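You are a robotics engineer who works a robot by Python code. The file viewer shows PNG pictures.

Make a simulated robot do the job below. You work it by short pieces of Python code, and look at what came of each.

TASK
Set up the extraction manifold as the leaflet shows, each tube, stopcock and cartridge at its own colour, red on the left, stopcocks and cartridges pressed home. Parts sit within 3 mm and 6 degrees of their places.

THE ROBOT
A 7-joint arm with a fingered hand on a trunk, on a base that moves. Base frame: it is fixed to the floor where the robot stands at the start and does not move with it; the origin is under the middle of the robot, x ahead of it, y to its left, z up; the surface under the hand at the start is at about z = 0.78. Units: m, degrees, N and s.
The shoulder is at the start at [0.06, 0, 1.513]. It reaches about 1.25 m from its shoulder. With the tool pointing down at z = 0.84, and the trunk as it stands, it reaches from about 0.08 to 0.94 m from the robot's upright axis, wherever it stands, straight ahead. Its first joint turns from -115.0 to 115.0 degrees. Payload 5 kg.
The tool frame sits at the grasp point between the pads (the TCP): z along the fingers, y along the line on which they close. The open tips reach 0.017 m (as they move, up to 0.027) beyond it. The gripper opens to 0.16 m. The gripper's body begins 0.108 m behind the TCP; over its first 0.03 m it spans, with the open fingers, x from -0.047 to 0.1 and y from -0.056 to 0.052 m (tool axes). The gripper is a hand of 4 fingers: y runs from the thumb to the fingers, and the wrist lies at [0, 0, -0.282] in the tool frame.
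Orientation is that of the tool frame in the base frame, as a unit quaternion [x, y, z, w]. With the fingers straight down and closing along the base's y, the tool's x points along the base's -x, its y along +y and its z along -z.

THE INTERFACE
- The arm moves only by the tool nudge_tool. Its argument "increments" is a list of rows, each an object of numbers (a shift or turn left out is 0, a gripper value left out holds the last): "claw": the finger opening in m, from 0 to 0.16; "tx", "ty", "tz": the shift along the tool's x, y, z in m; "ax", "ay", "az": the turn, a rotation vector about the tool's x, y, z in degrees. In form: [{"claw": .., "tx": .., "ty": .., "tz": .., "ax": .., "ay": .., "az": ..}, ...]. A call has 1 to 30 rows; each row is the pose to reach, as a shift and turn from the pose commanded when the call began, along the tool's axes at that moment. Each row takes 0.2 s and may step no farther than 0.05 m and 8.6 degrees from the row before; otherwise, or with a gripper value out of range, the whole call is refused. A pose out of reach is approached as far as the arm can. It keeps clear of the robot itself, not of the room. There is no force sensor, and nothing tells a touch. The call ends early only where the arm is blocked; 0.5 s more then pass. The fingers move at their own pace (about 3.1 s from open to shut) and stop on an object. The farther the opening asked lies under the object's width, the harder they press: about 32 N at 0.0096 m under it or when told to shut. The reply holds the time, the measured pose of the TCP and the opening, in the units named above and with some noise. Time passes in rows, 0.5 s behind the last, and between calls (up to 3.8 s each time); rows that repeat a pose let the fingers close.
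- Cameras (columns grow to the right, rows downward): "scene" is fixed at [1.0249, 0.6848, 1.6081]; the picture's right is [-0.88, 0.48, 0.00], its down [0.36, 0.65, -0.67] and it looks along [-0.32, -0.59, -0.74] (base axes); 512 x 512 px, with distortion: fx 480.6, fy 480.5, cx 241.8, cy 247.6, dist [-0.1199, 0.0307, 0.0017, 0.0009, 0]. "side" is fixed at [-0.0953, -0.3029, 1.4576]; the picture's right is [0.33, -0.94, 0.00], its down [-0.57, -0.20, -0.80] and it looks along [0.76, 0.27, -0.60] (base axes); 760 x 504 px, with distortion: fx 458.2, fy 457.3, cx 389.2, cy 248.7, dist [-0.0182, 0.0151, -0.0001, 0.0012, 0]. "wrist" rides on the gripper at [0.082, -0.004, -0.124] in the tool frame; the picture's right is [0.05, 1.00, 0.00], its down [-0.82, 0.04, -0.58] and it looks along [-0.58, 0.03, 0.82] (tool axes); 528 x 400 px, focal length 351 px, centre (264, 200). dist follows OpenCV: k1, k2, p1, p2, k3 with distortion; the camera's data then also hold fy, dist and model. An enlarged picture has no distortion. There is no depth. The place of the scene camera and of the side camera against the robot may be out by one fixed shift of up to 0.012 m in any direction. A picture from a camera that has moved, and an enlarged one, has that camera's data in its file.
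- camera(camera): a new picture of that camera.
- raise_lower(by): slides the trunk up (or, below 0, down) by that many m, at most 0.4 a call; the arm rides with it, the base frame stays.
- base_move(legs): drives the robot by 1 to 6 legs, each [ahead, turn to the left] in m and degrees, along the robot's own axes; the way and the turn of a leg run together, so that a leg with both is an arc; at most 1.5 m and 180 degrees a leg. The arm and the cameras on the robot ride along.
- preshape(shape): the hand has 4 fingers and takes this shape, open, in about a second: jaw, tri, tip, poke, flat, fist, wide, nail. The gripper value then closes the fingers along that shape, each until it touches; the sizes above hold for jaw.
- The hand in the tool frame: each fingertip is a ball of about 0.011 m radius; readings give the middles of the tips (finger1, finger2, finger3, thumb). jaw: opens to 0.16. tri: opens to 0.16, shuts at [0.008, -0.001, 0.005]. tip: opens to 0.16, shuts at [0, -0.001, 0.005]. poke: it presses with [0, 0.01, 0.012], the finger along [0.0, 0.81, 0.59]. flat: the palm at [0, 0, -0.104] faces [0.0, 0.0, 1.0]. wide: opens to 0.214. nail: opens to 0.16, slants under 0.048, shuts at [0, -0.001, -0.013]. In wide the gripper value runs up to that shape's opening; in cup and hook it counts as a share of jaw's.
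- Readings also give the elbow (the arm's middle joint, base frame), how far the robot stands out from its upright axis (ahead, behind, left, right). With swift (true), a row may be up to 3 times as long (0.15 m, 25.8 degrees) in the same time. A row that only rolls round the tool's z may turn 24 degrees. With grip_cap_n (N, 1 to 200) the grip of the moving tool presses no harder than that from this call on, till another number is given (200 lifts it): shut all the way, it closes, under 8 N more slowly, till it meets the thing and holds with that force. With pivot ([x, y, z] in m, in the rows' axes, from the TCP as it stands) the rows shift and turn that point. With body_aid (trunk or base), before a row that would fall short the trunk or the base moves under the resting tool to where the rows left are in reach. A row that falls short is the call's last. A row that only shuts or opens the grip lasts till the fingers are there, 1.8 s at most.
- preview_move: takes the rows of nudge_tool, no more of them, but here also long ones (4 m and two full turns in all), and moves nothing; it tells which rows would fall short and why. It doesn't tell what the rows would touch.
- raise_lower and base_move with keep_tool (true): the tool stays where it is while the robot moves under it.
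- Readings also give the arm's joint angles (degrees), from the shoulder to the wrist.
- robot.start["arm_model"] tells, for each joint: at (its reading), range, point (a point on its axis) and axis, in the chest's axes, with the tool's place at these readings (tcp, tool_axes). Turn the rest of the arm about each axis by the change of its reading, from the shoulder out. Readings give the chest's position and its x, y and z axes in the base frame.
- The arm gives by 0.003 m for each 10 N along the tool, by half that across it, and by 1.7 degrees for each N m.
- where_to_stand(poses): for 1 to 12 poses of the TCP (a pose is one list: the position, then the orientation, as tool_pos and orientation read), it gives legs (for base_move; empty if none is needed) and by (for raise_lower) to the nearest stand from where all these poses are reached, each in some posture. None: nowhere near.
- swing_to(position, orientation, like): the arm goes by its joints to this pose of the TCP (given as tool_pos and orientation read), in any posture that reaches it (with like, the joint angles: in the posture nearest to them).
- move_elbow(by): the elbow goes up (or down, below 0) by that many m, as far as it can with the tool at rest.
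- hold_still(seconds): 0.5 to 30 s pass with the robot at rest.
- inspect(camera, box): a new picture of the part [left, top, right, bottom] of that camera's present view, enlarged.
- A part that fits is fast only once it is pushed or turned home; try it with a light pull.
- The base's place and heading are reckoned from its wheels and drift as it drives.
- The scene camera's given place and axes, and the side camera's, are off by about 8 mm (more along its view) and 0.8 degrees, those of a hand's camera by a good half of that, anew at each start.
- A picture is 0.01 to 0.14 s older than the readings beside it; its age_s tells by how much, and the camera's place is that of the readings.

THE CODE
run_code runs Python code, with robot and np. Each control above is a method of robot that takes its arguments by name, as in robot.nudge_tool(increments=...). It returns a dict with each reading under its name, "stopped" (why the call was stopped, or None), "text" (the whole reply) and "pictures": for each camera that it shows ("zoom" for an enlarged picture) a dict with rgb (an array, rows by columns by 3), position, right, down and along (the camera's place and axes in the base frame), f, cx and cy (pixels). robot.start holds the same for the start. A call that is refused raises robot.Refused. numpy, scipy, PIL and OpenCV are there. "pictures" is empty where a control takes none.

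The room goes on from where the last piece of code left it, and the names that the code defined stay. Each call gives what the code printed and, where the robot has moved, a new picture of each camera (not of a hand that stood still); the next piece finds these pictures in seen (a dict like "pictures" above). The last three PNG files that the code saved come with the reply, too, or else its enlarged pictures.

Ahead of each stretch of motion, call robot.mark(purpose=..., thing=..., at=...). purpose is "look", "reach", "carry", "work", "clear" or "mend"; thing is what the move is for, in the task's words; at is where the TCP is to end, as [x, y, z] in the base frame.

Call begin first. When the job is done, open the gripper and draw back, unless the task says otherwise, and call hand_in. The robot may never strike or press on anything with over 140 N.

Request:
begin()

```text
The code runs in /workdir/runs/start0.
t: 0.0
tool_pos: [0.5019, -0.3319, 1.1394]
orientation: [0.0, 1.0, 0.001, 0.0]
width: 0.1599
shape: jaw
fingertips: [[0.0302, 0.0903, 0.0072], [0.0, 0.0898, 0.0068], [-0.0298, 0.09, 0.0068], [0.0002, -0.0914, 0.004]]
joint angles: [40.1, 43.2, 3.8, 119.4, -8.6, 17.6, -119.2]
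elbow: [0.3462, -0.2382, 1.8454]
trunk travel left (down, up): [-0.868, 0.122]
robot x, y, heading: [0.0023, 0.0049, 0.2]
stands out: [0.567, 0.31, 0.35, 0.44]
chest position: [0.0004, -0.001, 1.5129]
chest axes: [[1.0, 0.0, -0.0001], [0.0, 1.0, 0.0001], [0.0001, -0.0001, 1.0]]
at 0 s; pictures: scene, wrist, side
```

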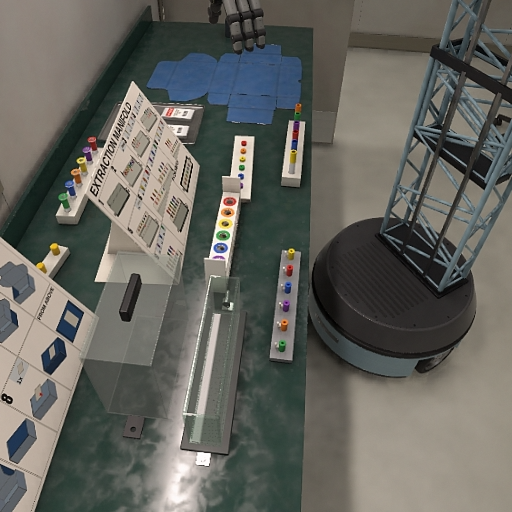

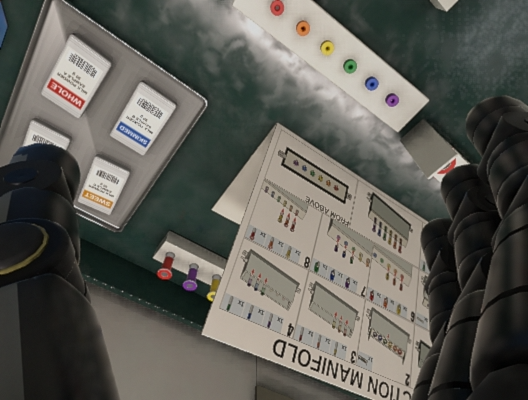

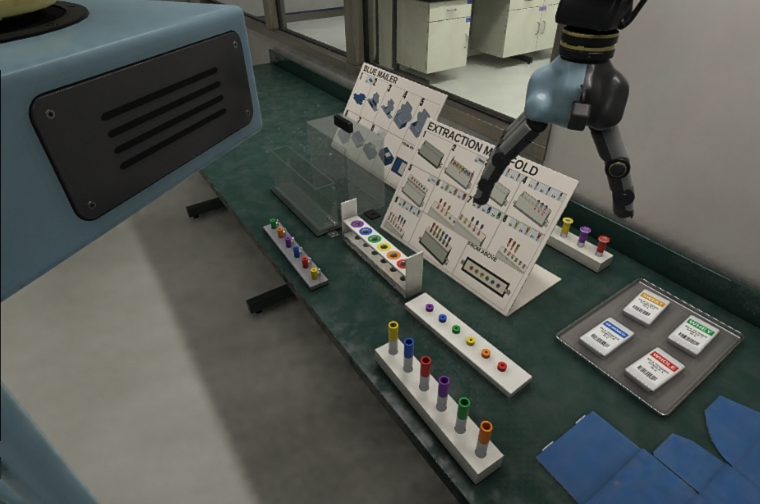

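```python
import pprint
s=robot.start
print(s.keys())
for k,v in s.items():
    if k not in('pictures',): print(k, v)
for c,p in s['pictures'].items():
    print(c,{k:(v if k!='rgb' else v.shape) for k,v in p.items()})
r=robot.inspect(camera='side',box=[380,110,580,320])
print({k:(v if k!='rgb' else v.shape) for k,v in r['pictures']['zoom'].items()})
r=robot.inspect(camera='scene',box=[80,80,210,290])
r=robot.inspect(camera='wrist',box=[200,120,450,400])
```

```text
dict_keys(['stopped', 'text', 't', 'tool_pos', 'orientation', 'width', 'shape', 'fingertips', 'joint angles', 'elbow', 'trunk travel left (down, up)', 'robot x, y, heading', 'stands out', 'chest position', 'chest axes', 'pictures', 'arm_model'])
stopped None
text t: 0.0
tool_pos: [0.5019, -0.3319, 1.1394]
orientation: [0.0, 1.0, 0.001, 0.0]
width: 0.1599
shape: jaw
fingertips: [[0.0302, 0.0903, 0.0072], [0.0, 0.0898, 0.0068], [-0.0298, 0.09, 0.0068], [0.0002, -0.0914, 0.004]]
joint angles: [40.1, 43.2, 3.8, 119.4, -8.6, 17.6, -119.2]
elbow: [0.3462, -0.2382, 1.8454]
trunk travel left (down, up): [-0.868, 0.122]
robot x, y, heading: [0.0023, 0.0049, 0.2]
stands out: [0.567, 0.31, 0.35, 0.44]
chest position: [0.0004, -0.001, 1.5129]
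chest axes: [[1.0, 0.0, -0.0001], [0.0, 1.0, 0.0001], [0.0001, -0.0001, 1.0]]
t 0.0
tool_pos [0.5019, -0.3319, 1.1394]
orientation [0.0, 1.0, 0.001, 0.0]
width 0.1599
shape jaw
fingertips [[0.0302, 0.0903, 0.0072], [0.0, 0.0898, 0.0068], [-0.0298, 0.09, 0.0068], [0.0002, -0.0914, 0.004]]
joint angles [40.1, 43.2, 3.8, 119.4, -8.6, 17.6, -119.2]
elbow [0.3462, -0.2382, 1.8454]
trunk travel left (down, up) [-0.868, 0.122]
robot x, y, heading [0.0023, 0.0049, 0.2]
stands out [0.567, 0.31, 0.35, 0.44]
chest position [0.0004, -0.001, 1.5129]
chest axes [[1.0, 0.0, -0.0001], [0.0, 1.0, 0.0001], [0.0001, -0.0001, 1.0]]
arm_model {'at': [40.13, 43.24, 3.78, 119.39, -8.61, 17.62, -119.16], 'range': [[-112.0, 112.0], [-18.0, 155.0], [-147.0, 147.0], [2.0, 147.0], [-164.0, 164.0], [-115.0, 115.0], [-172.0, 172.0]], 'point': [[0.0599, 0.0001, -0.0999], [0.0599, 0.0001, 0.0001], [0.1383, -0.066, 0.1092], [0.3472, -0.2383, 0.3343], [0.4186, -0.2855, 0.2067], [0.5014, -0.3318, -0.092], [0.5014, -0.3318, -0.162]], 'axis': [[0.0001, -0.0001, -1.0], [0.6445, 0.7646, 0.0], [0.5237, -0.4414, 0.7286], [0.6063, 0.7939, 0.0451], [0.2643, -0.1477, -0.953], [0.4872, 0.8733, -0.0002], [0.0, -0.0002, -1.0]], 'slides': [False, False, False, False, False, False, False], 'tcp': [0.5014, -0.3319, -0.3737], 'tool_axes': [[-1.0, -0.0001, 0.0], [-0.0001, 1.0, -0.0002], [0.0, -0.0002, -1.0]]}
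scene {'position': array([1.0249, 0.6848, 1.6081]), 'right': array([-0.8761,  0.4822,  0.    ]), 'down': array([ 0.3578,  0.6502, -0.6702]), 'along': array([-0.3232, -0.5872, -0.7421]), 'f': 480.6, 'cx': 241.8, 'cy': 247.6, 'fy': 480.5, 'dist': array([-0.1199,  0.0307,  0.0017,  0.0009,  0.    ]), 'model': 'radial', 'age_s': 0.097, 'rgb': (512, 512, 3)}
wrist {'position': array([ 0.4202, -0.3361,  1.2628]), 'right': array([-0.0533,  0.9986,  0.0013]), 'down': array([0.8158, 0.0427, 0.5768]), 'along': array([ 0.576 ,  0.0318, -0.8169]), 'f': 350.7, 'cx': 264.0, 'cy': 200.0, 'age_s': 0.088, 'rgb': (400, 528, 3)}
side {'position': array([-0.0953, -0.3029,  1.4576]), 'right': array([ 0.3308, -0.9437,  0.    ]), 'down': array([-0.5651, -0.1981, -0.8009]), 'along': array([ 0.7558,  0.265 , -0.5988]), 'f': 458.2, 'cx': 389.2, 'cy': 248.7, 'fy': 457.3, 'dist': array([-0.0182,  0.0151, -0.0001,  0.0012,  0.    ]), 'model': 'radial', 'age_s': 0.085, 'rgb': (504, 760, 3)}
{'position': array([-0.0953, -0.3029,  1.4576]), 'right': array([ 0.3308, -0.9437,  0.    ]), 'down': array([-0.5651, -0.1981, -0.8009]), 'along': array([ 0.7558,  0.265 , -0.5988]), 'f': 1096.1, 'cx': 162.2, 'cy': 333.2, 'age_s': 0.085, 'rgb': (505, 760, 3)}
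at 0 s; pictures: 002_zoom.png, 003_zoom.png, 004_zoom.png
```

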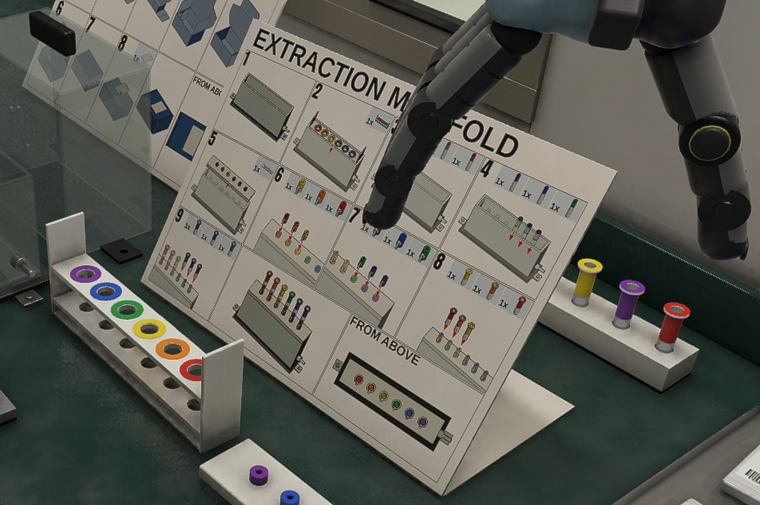

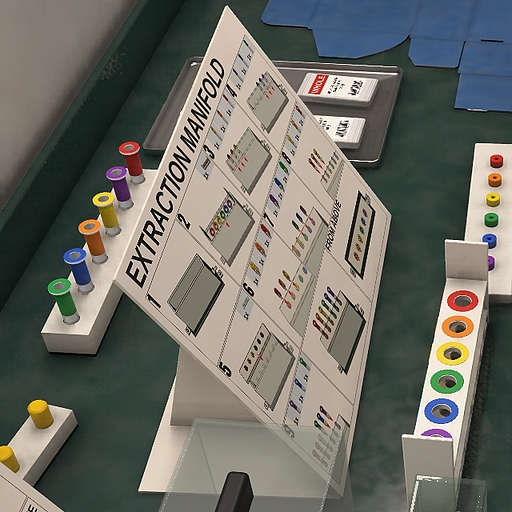

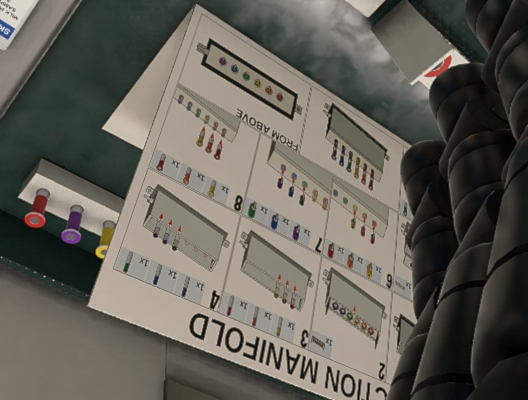

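```python
from PIL import Image
import cv2
def zoom(cam,box):
    return robot.inspect(camera=cam,box=[int(b) for b in box])['pictures']['zoom']
def save(img,name,scale=1):
    im=Image.fromarray(np.ascontiguousarray(img).astype(np.uint8))
    if scale!=1: im=im.resize((int(im.width*scale),int(im.height*scale)),Image.LANCZOS)
    im.save(name)
a=zoom('side',[405,130,500,200]); save(a['rgb'],'a.png',1.5)
a=zoom('side',[375,165,470,245]); save(a['rgb'],'b.png',1.5)
a=zoom('side',[410,205,540,310]); save(a['rgb'],'c.png',1.5)
```

```text
at 0 s; pictures: a.png, b.png, c.png
```

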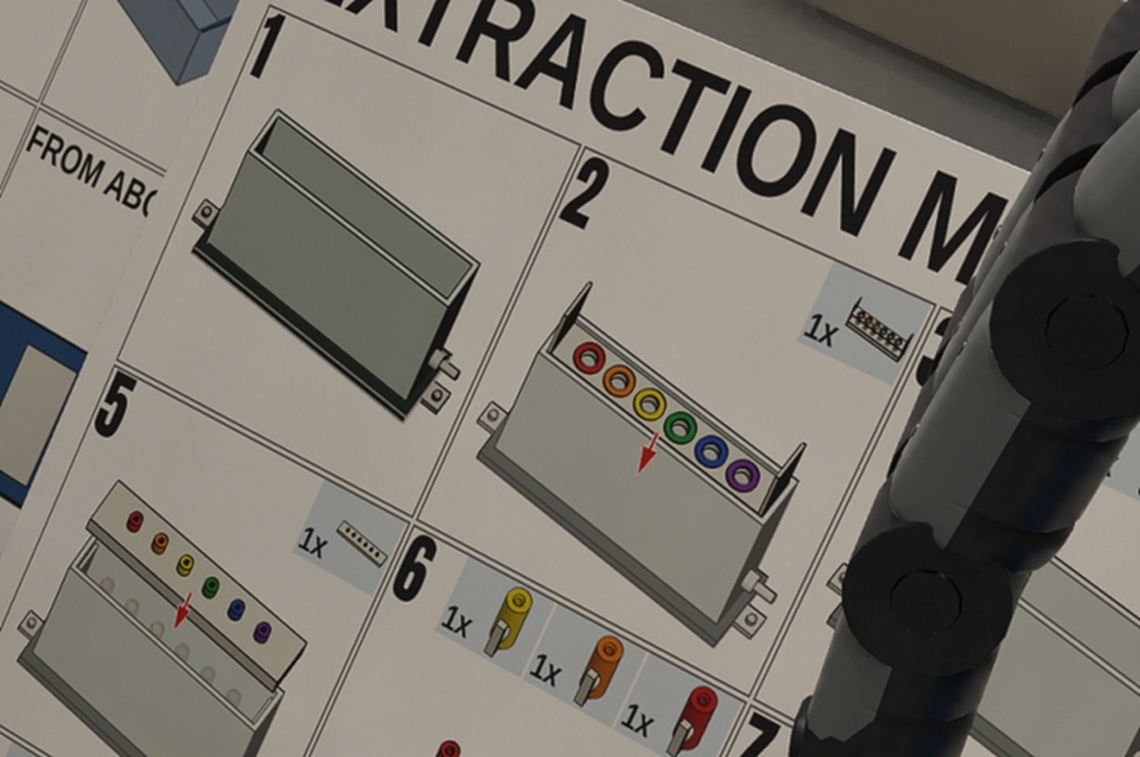

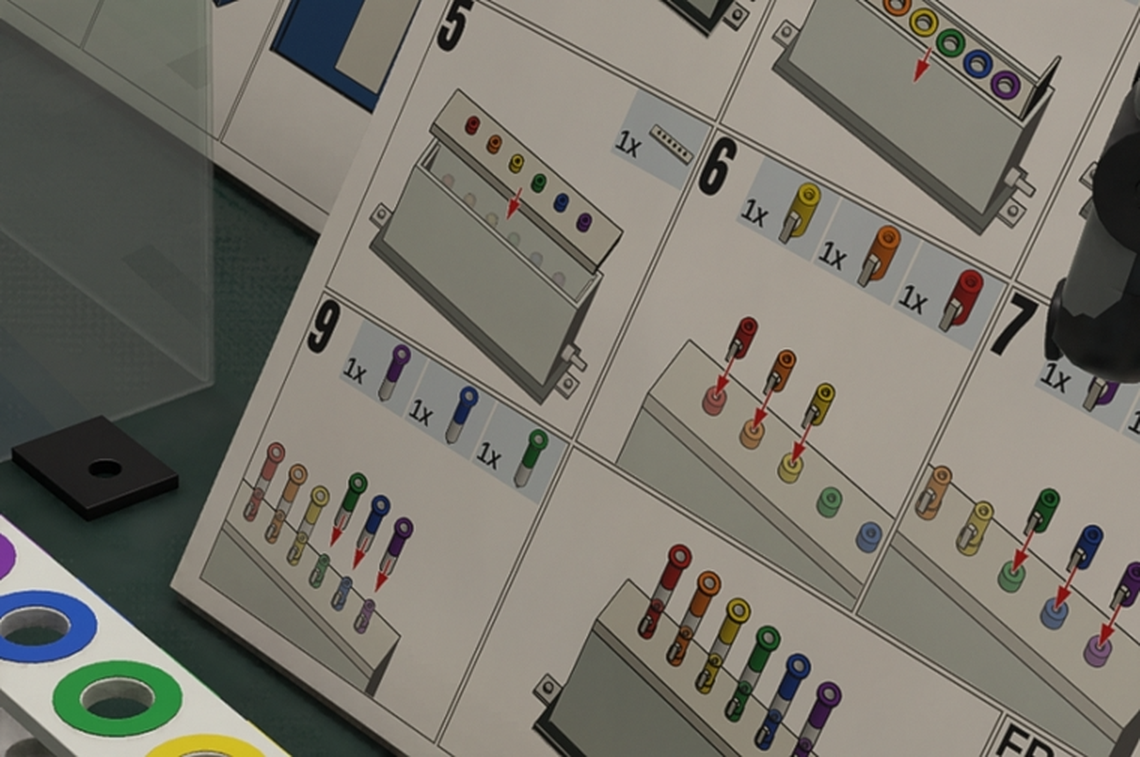

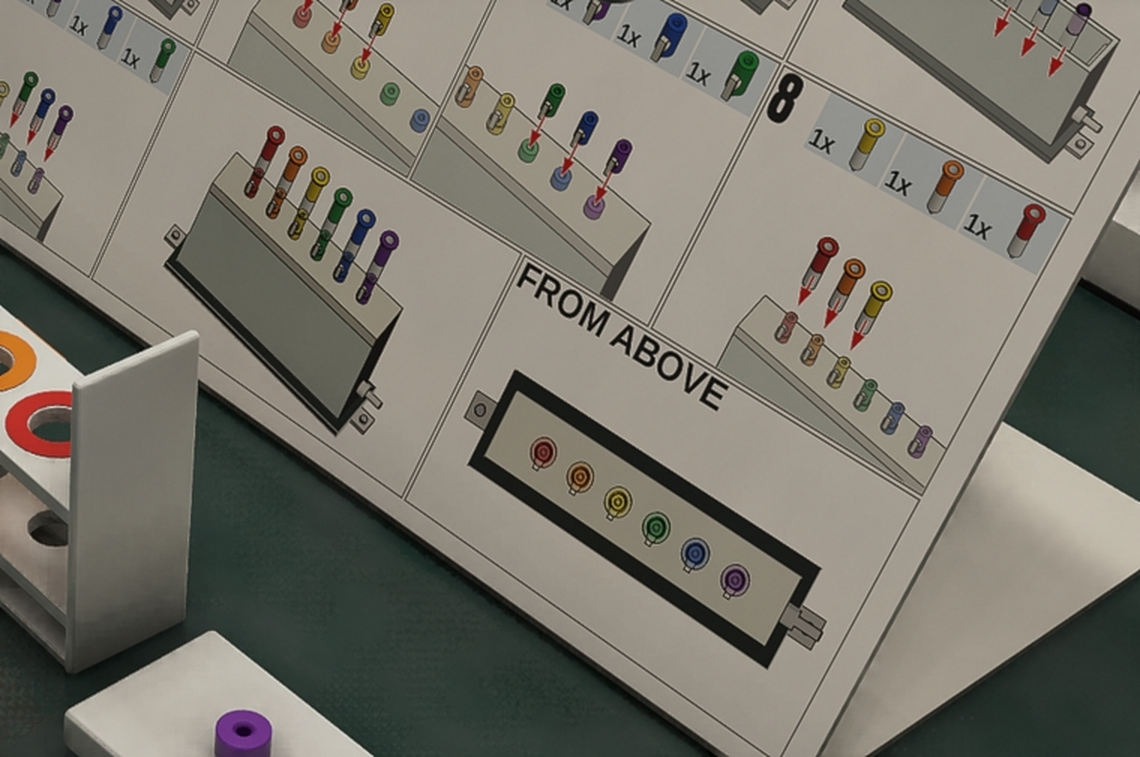

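```python
a=zoom('side',[255,110,400,295]); save(a['rgb'],'a.png',1.5)
a=zoom('side',[330,190,440,305]); save(a['rgb'],'b.png',1.5)
a=zoom('side',[360,285,540,490]); save(a['rgb'],'c.png',1.5)
```

```text
at 0 s; pictures: a.png, b.png, c.png
```

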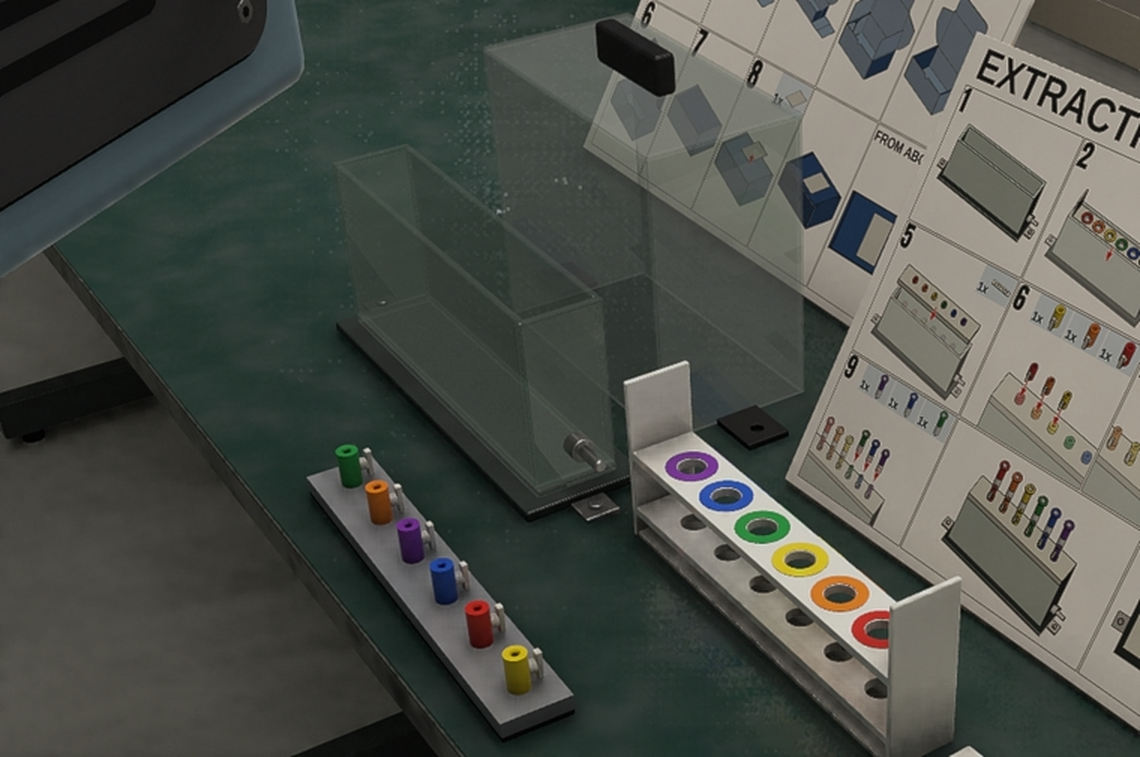

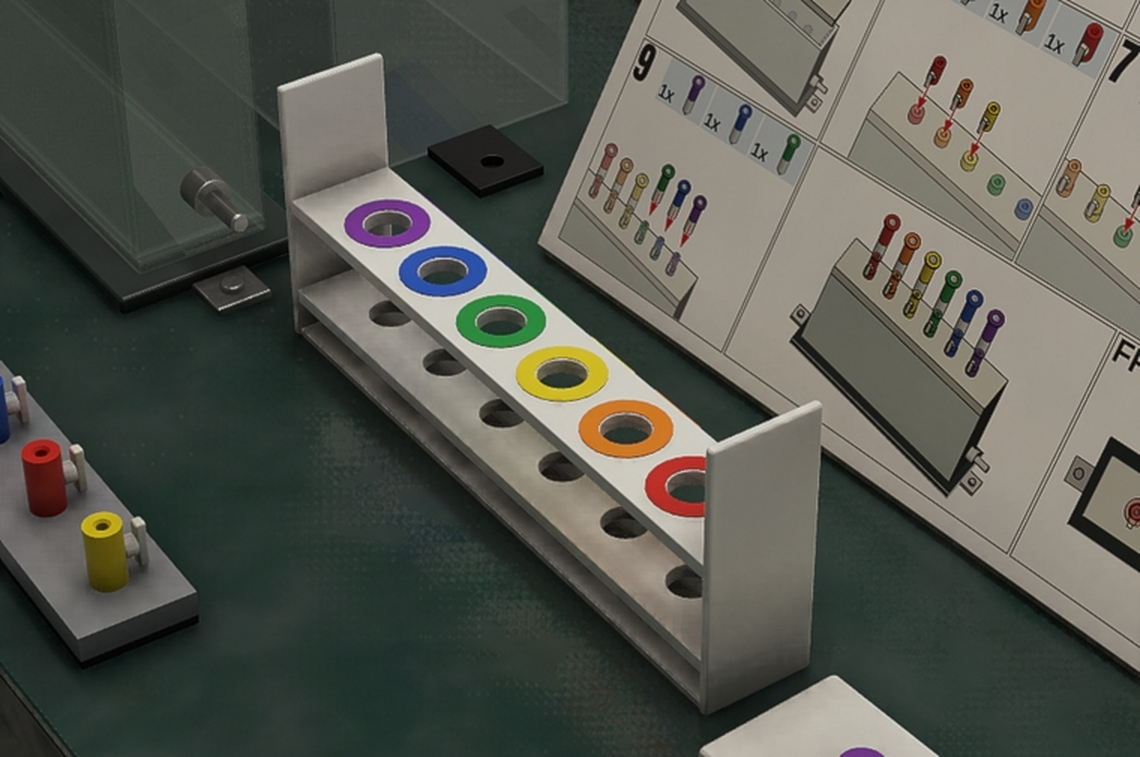

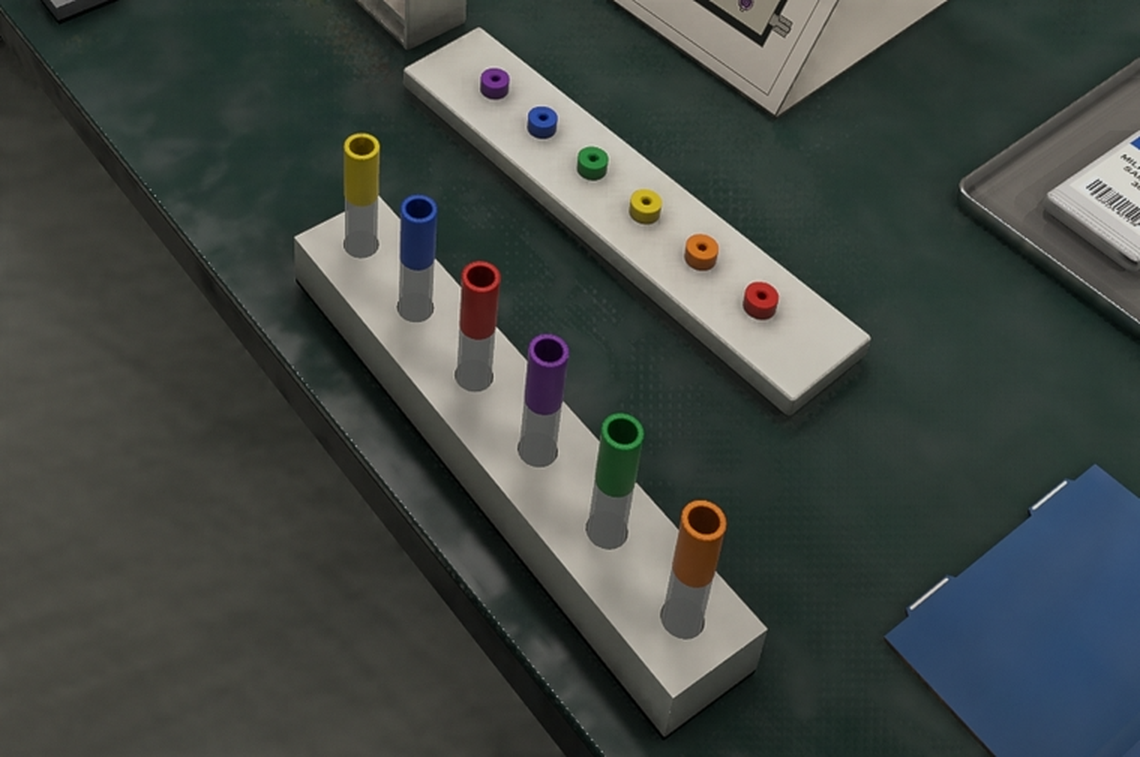

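```python
a=zoom('scene',[130,265,330,475]); save(a['rgb'],'a.png',2)
a=zoom('scene',[240,240,330,370]); save(a['rgb'],'b.png',2)
a=zoom('scene',[190,95,320,285]); save(a['rgb'],'c.png',2)
```

```text
at 0 s; pictures: a.png, b.png, c.png
```

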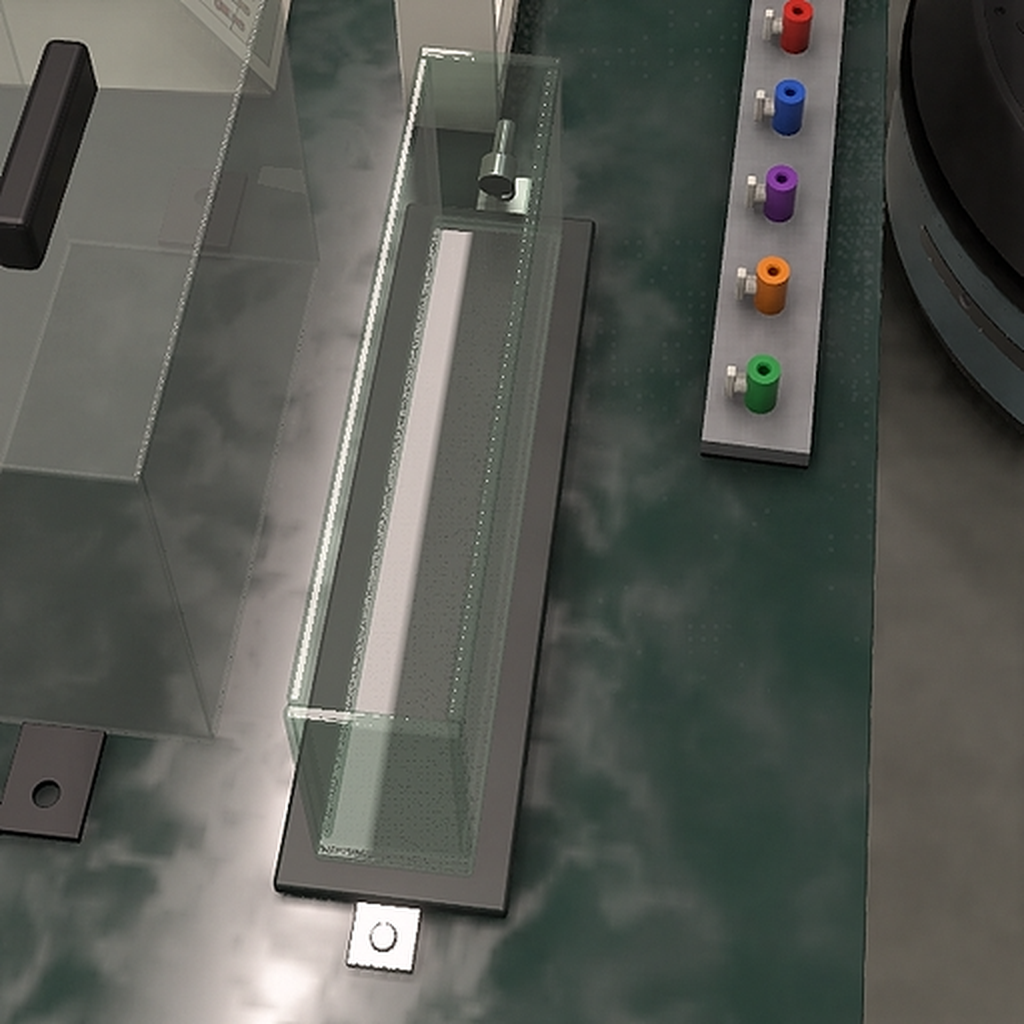

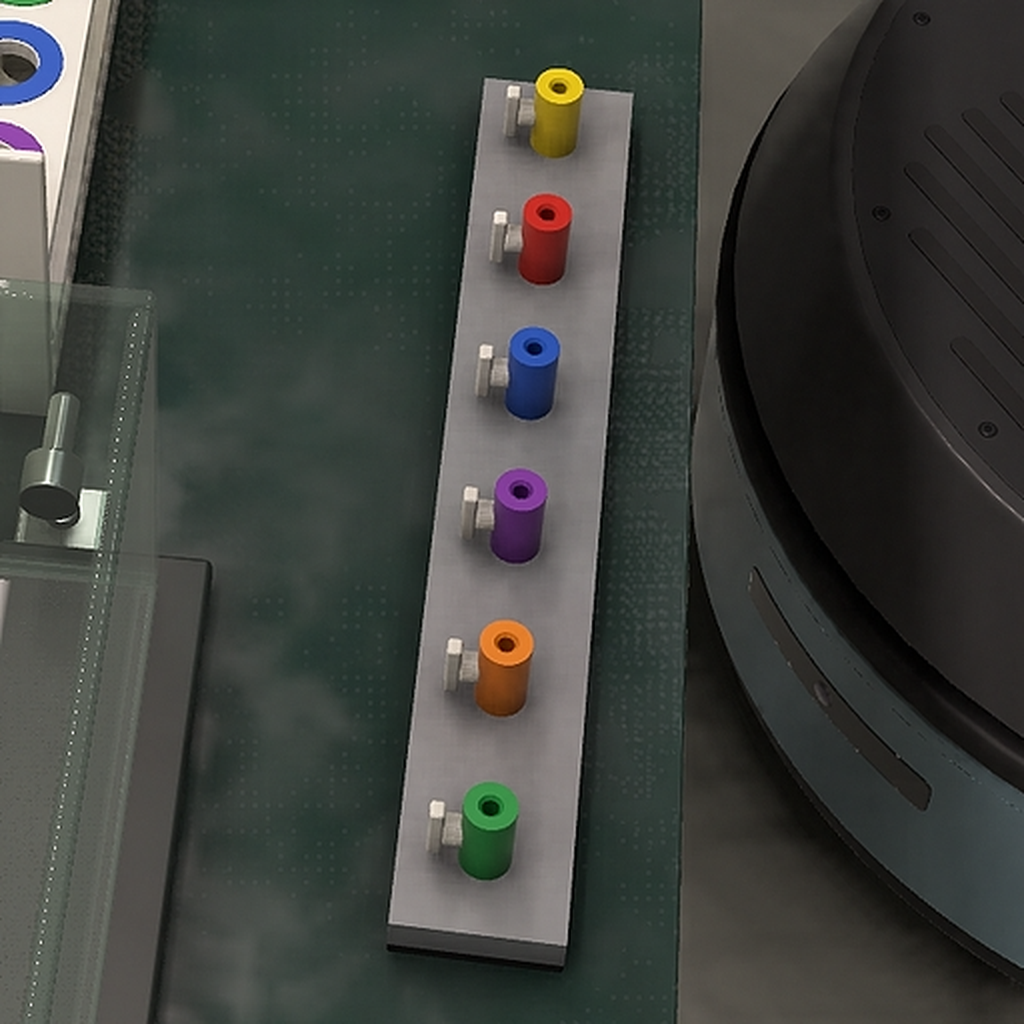

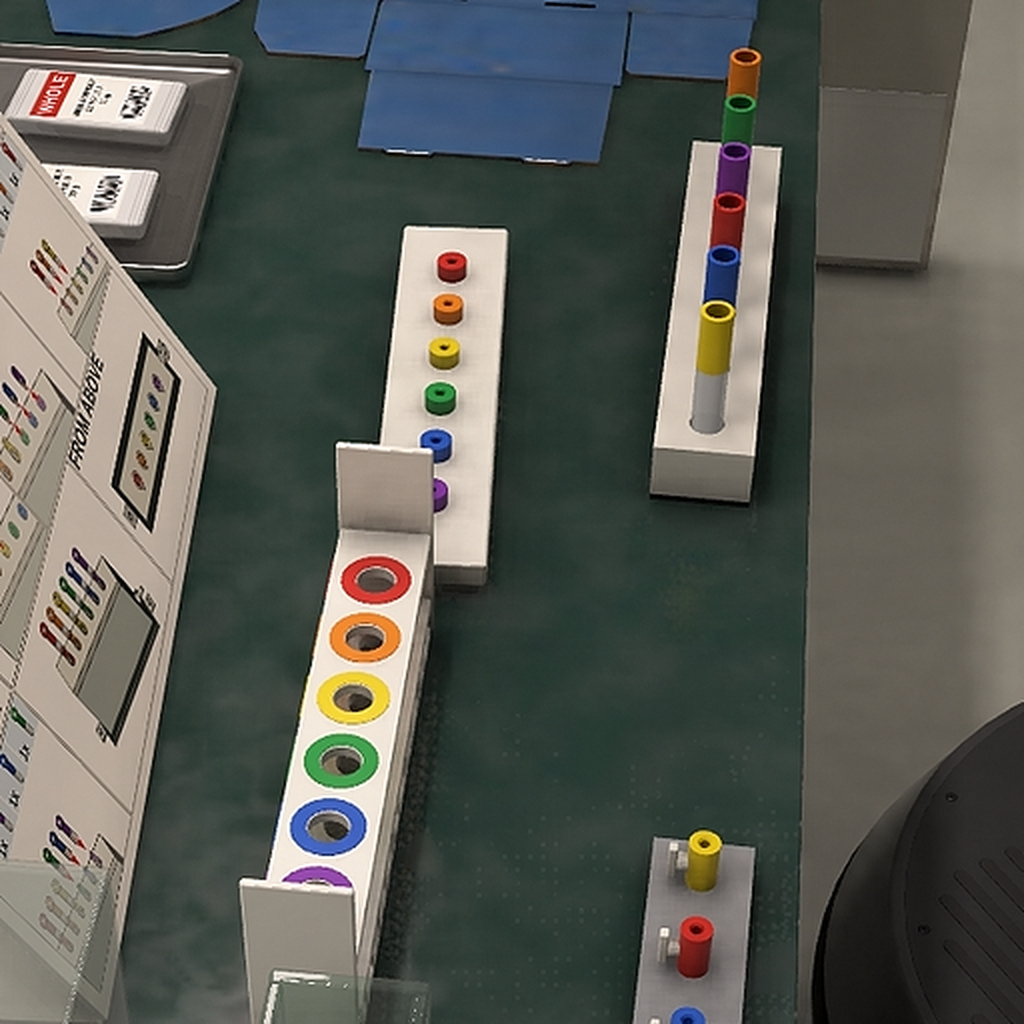

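```python
a=zoom('scene',[30,125,130,285]); save(a['rgb'],'a.png',2)
a=zoom('side',[530,200,630,280]); save(a['rgb'],'b.png',1.5)
a=zoom('wrist',[205,230,400,370]); save(a['rgb'][::-1,::-1],'c.png',2)
```

```text
at 0 s; pictures: a.png, b.png, c.png
```

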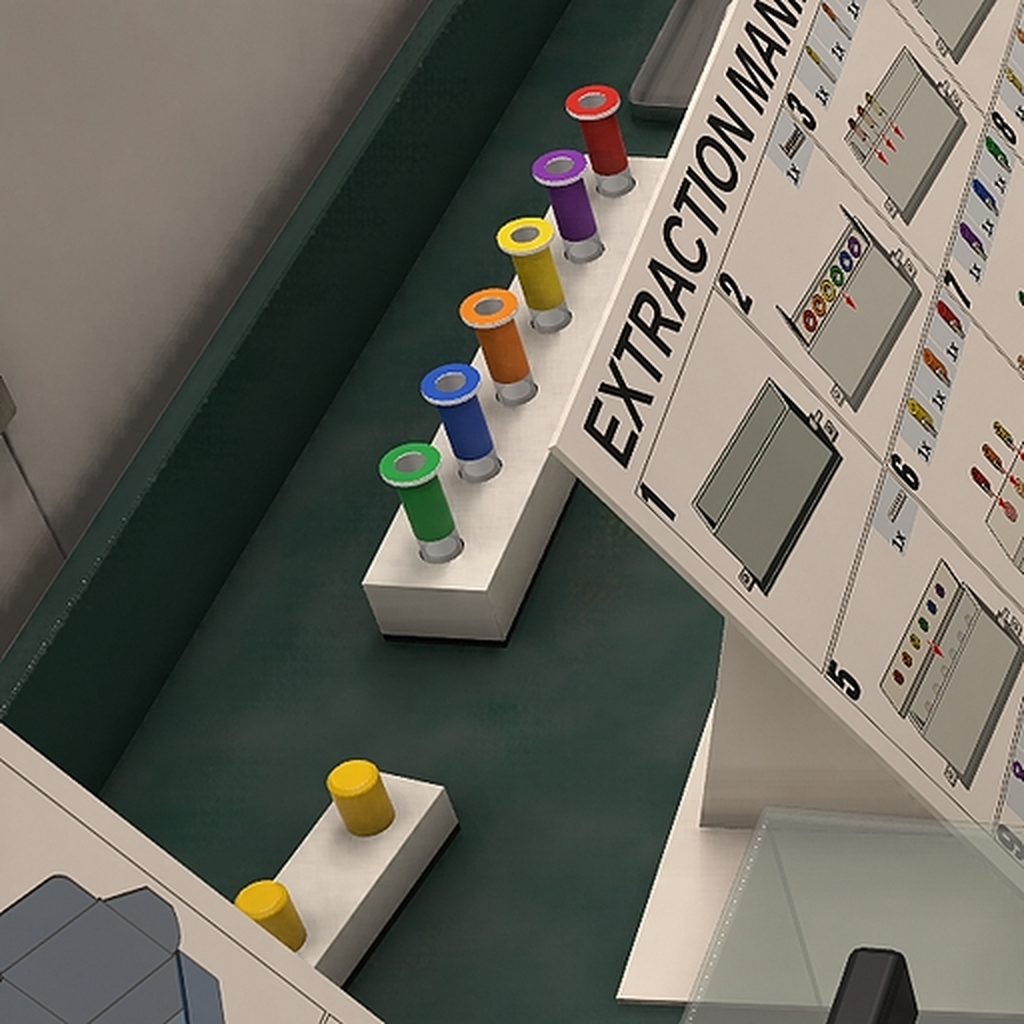

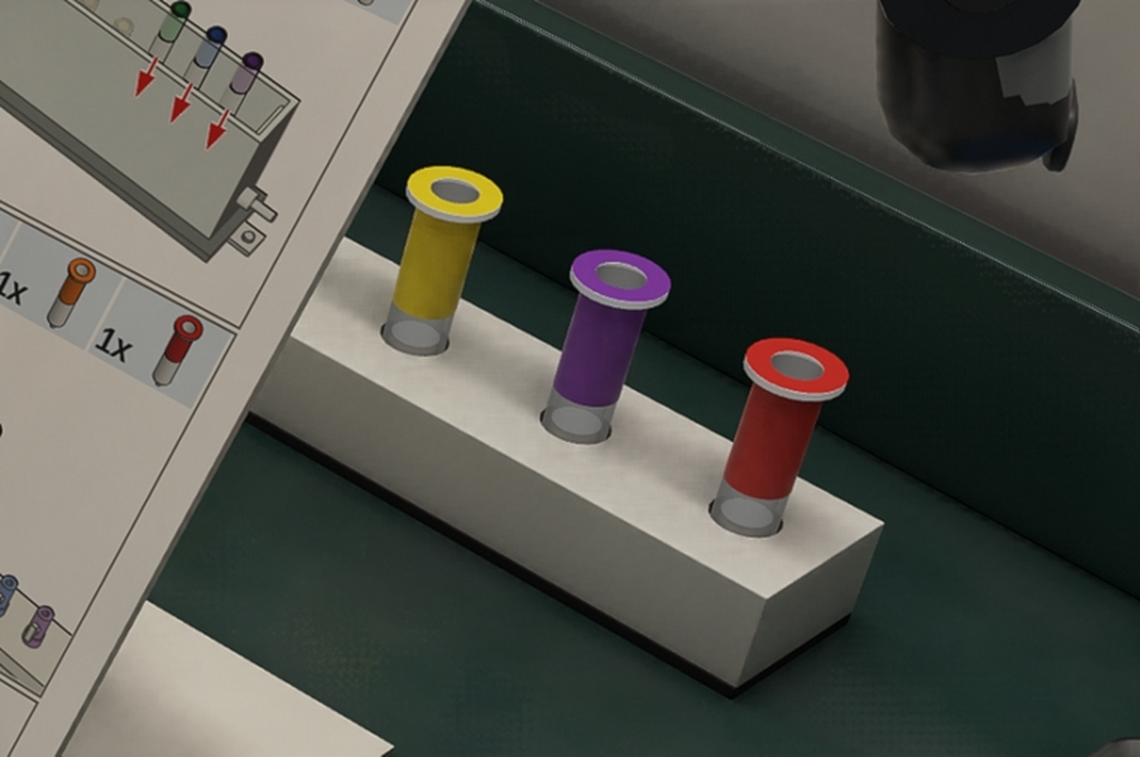

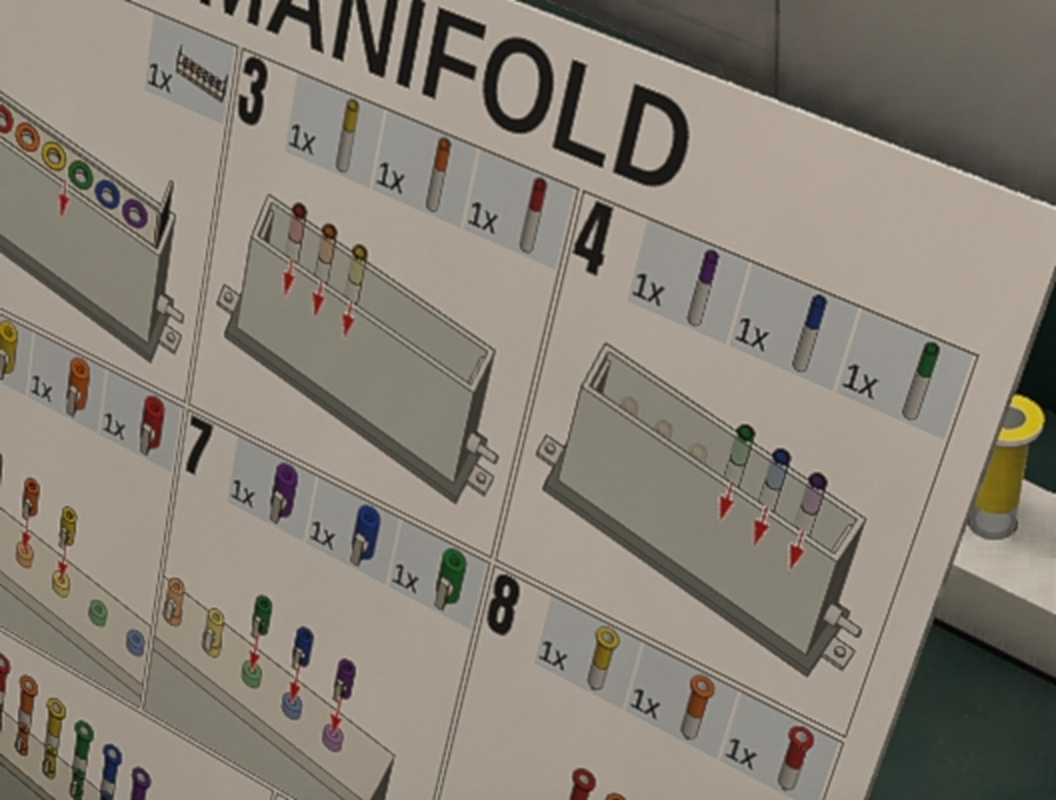

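```python
from scipy.spatial.transform import Rotation as Rot
from scipy.optimize import least_squares
np.set_printoptions(precision=4,suppress=True,linewidth=160)
def Rcam(p):
    M=np.array([p['right'],p['down'],p['along']],float).T
    U,_,Vt=np.linalg.svd(M); return U@Vt
def ray(p,uv):
    d=np.array([(uv[0]-p['cx'])/p['f'],(uv[1]-p['cy'])/p.get('fy',p['f']),1.0])
    if 'dist' in p:
        K=np.array([[p['f'],0,p['cx']],[0,p['fy'],p['cy']],[0,0,1]])
        q=cv2.undistortPoints(np.array([[uv]],float),K,np.array(p['dist']))[0,0]; d=np.array([q[0],q[1],1])
    d=Rcam(p)@d
    return np.array(p['position'],float),d/np.linalg.norm(d)
def proj(p,X):
    X=np.atleast_2d(X); c=(X-np.array(p['position']))@Rcam(p)
    x=c[:,0]/c[:,2]; y=c[:,1]/c[:,2]
    if 'dist' in p:
        k1,k2,p1,p2,k3=p['dist']; r2=x*x+y*y; g=1+k1*r2+k2*r2*r2
        x,y=x*g+2*p1*x*y+p2*(r2+2*x*x), y*g+p1*(r2+2*y*y)+2*p2*x*y
    return np.c_[x*p['f']+p['cx'],y*p.get('fy',p['f'])+p['cy']]
def tri(rays):
    A=np.zeros((3,3));b=np.zeros(3)
    for o,d in rays:
        M=np.eye(3)-np.outer(d,d);A+=M;b+=M@o
    X=np.linalg.solve(A,b)
    return X,[np.linalg.norm(np.cross(X-o,d)) for o,d in rays]
def onz(r,z):
    o,d=r; return o+d*(z-o[2])/d[2]
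Z={}
Z['sA']=zoom('side',[255,110,400,295]);Z['sB']=zoom('side',[330,190,440,305]);Z['sC']=zoom('side',[360,285,540,490]);Z['sD']=zoom('side',[530,200,630,280])
Z['cA']=zoom('scene',[130,265,330,475]);Z['cB']=zoom('scene',[240,240,330,370]);Z['cC']=zoom('scene',[190,95,320,285]);Z['cD']=zoom('scene',[30,125,130,285])
def rs(k,x,y):
    s=1.5 if k[0]=='s' else 2
    return ray(Z[k],((x+.5)/s-.5,(y+.5)/s-.5))
pairs={
'lid_red':(('sC',761,295),('cC',452,262)),
'lid_or':(('sC',702,246),('cC',448,304)),
'lid_ye':(('sC',646,200),('cC',444,348)),
'lid_gr':(('sC',592,157),('cC',440,393)),
'lid_bl':(('sC',542,117),('cC',436,440)),
'lid_cFR':(('sC',791,402),('cC',508,229)),
'lid_cBR':(('sC',870,338),('cC',405,227)),
'lid_cFL':(('sC',404,70),('cC',487,567)),
'tube_ye':(('sC',361,146),('cC',717,311)),
'tube_bl':(('sC',419,208),('cC',723,256)),
'tube_re':(('sC',481,275),('cC',729,202)),
'tube_pu':(('sC',548,349),('cC',734,151)),
'tube_gr':(('sC',622,431),('cC',740,103)),
'tube_or':(('sC',703,520),('cC',745,57)),
'tb_FL':(('sC',295,237),('cC',755,455)),
'tb_FR':(('sC',672,698),('cC',782,147)),
'tb_BR':(('sC',767,629),('cC',692,141)),
'rack_or':(('sB',626,428),('cC',365,637)),
'rack_ye':(('sB',562,373),('cC',353,698)),
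'rack_gr':(('sB',501,320),('cC',341,761)),
'rack_bl':(('sB',443,270),('cC',329,826)),
'rack_RF':(('sB',708,449),('cC',433,450)),
'rack_RB':(('sB',820,403),('cC',337,444)),
'rack_LF':(('sB',279,89),('cC',354,890)),
'rack_LB':(('sB',381,55),('cC',240,881)),
'sc_ye':(('sA',515,654),('cB',559,86)),
'sc_re':(('sA',477,608),('cB',547,213)),
'sc_bl':(('sA',442,565),('cB',534,347)),
'sc_pu':(('sA',409,525),('cB',521,490)),
'sc_or':(('sA',377,487),('cB',506,643)),
'sc_gr':(('sA',347,451),('cB',490,806)),
'tank_RF':(('sA',520,322),('cA',561,59)),
'tank_RB':(('sA',599,295),('cA',421,47)),
'tank_LF':(('sA',335,163),('cA',464,722)),
'tank_LB':(('sA',408,145),('cA',287,708)),
'base_RF':(('sA',527,514),('cA',595,222)),
'base_LF':(('sA',336,323),('cA',506,911)),
'ca_re':(('sD',797,365),('cD',593,101)),
'ca_pu':(('sD',621,275),('cD',560,166)),
'ca_ye':(('sD',455,190),('cD',525,235)),
'cover_LF':(('sA',485,48),('cA',139,478)),
}
P0={}
for k,(a,b) in pairs.items():
    X,e=tri([rs(*a),rs(*b)]);P0[k]=X;print(k,X,np.round(e[0]*1000,1))
```

```text
lid_red [ 0.4715 -0.315   0.7967] 3.9
lid_or [ 0.492  -0.2825  0.7975] 3.9
lid_ye [ 0.5124 -0.25    0.7981] 3.9
lid_gr [ 0.5324 -0.2173  0.7988] 3.6
lid_bl [ 0.5522 -0.1852  0.7992] 3.4
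lid_cFR [ 0.4228 -0.338   0.7867] 3.1
lid_cBR [ 0.4714 -0.3686  0.7865] 4.0
lid_cFL [ 0.5713 -0.1003  0.7904] 3.5
tube_ye [ 0.433  -0.1229  0.8738] 1.9
tube_bl [ 0.4057 -0.1599  0.8729] 2.3
tube_re [ 0.3781 -0.197   0.8726] 2.3
tube_pu [ 0.3504 -0.2342  0.8719] 2.1
tube_gr [ 0.3222 -0.2716  0.8708] 2.2
tube_or [ 0.2943 -0.309   0.8698] 2.2
tb_FL [ 0.4251 -0.0911  0.8058] 1.9
tb_FR [ 0.2597 -0.312   0.8012] 1.6
tb_BR [ 0.3003 -0.3428  0.8007] 2.2
rack_or [ 0.6659 -0.0428  0.8364] 3.7
rack_ye [ 0.688  -0.0118  0.8365] 3.7
rack_gr [0.7098 0.0191 0.8371] 3.7
rack_bl [0.7312 0.0498 0.8377] 3.8
rack_RF [ 0.6061 -0.0898  0.8835] 3.7
rack_RB [ 0.6409 -0.1156  0.8826] 4.1
rack_LF [0.756  0.1223 0.8855] 3.6
rack_LB [0.7912 0.0969 0.8849] 3.9
sc_ye [0.5879 0.1155 0.8125] 1.9
sc_re [0.6166 0.1538 0.8131] 2.0
sc_bl [0.6453 0.1916 0.8137] 2.2
sc_pu [0.6736 0.2294 0.814 ] 2.4
sc_or [0.7022 0.2674 0.8144] 2.3
sc_gr [0.7307 0.3053 0.8149] 2.3
tank_RF [0.7624 0.192  0.91  ] 4.1
tank_RB [0.8077 0.1608 0.9105] 3.5
tank_LF [0.9175 0.4116 0.9118] 4.4
tank_LB [0.9637 0.3804 0.9101] 3.8
base_RF [0.7446 0.1911 0.7832] 3.3
base_LF [0.9148 0.4308 0.785 ] 3.4
ca_re [ 0.8622 -0.4796  0.8479] 7.5
ca_pu [ 0.8886 -0.4393  0.8483] 7.3
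ca_ye [ 0.9151 -0.399   0.8485] 7.2
cover_LF [0.9809 0.3216 0.9808] 5.1
at 0 s; pictures: 022_zoom.png, 023_zoom.png, 024_zoom.png
```

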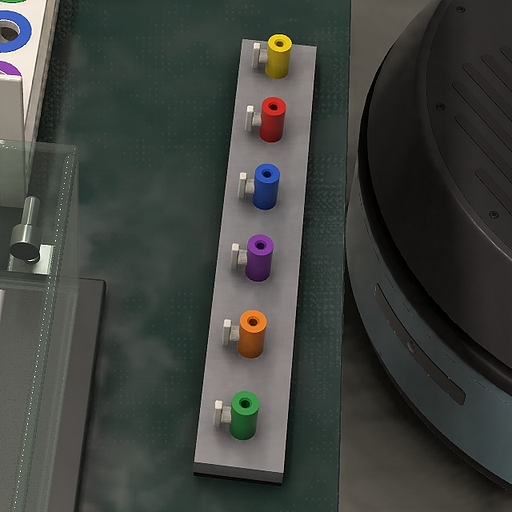

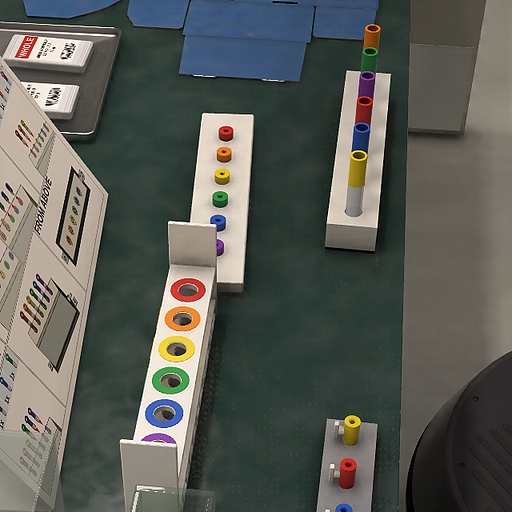

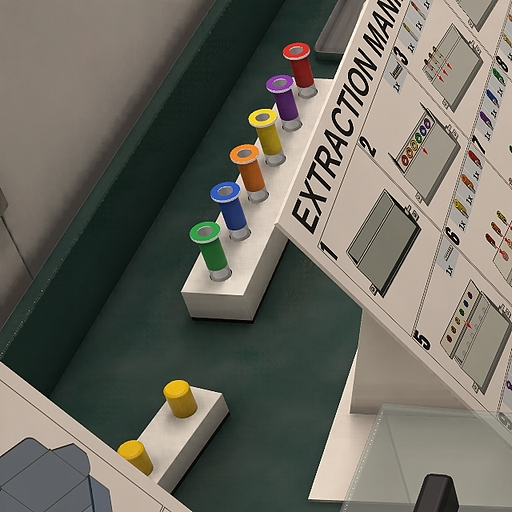

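```python
Z['sE']=zoom('side',[270,170,396,254]); save(Z['sE']['rgb'],'a.png',1.5)
Z['cE']=zoom('scene',[165,385,250,470]); save(Z['cE']['rgb'],'b.png',2)
Z['cF']=zoom('scene',[185,250,270,335]); save(Z['cF']['rgb'],'c.png',2)
for k in ['sE','cE','cF']: print(Z[k]['f'])
```

```text
2740.3
2739.7
2880.0
at 0 s; pictures: a.png, b.png, c.png
```

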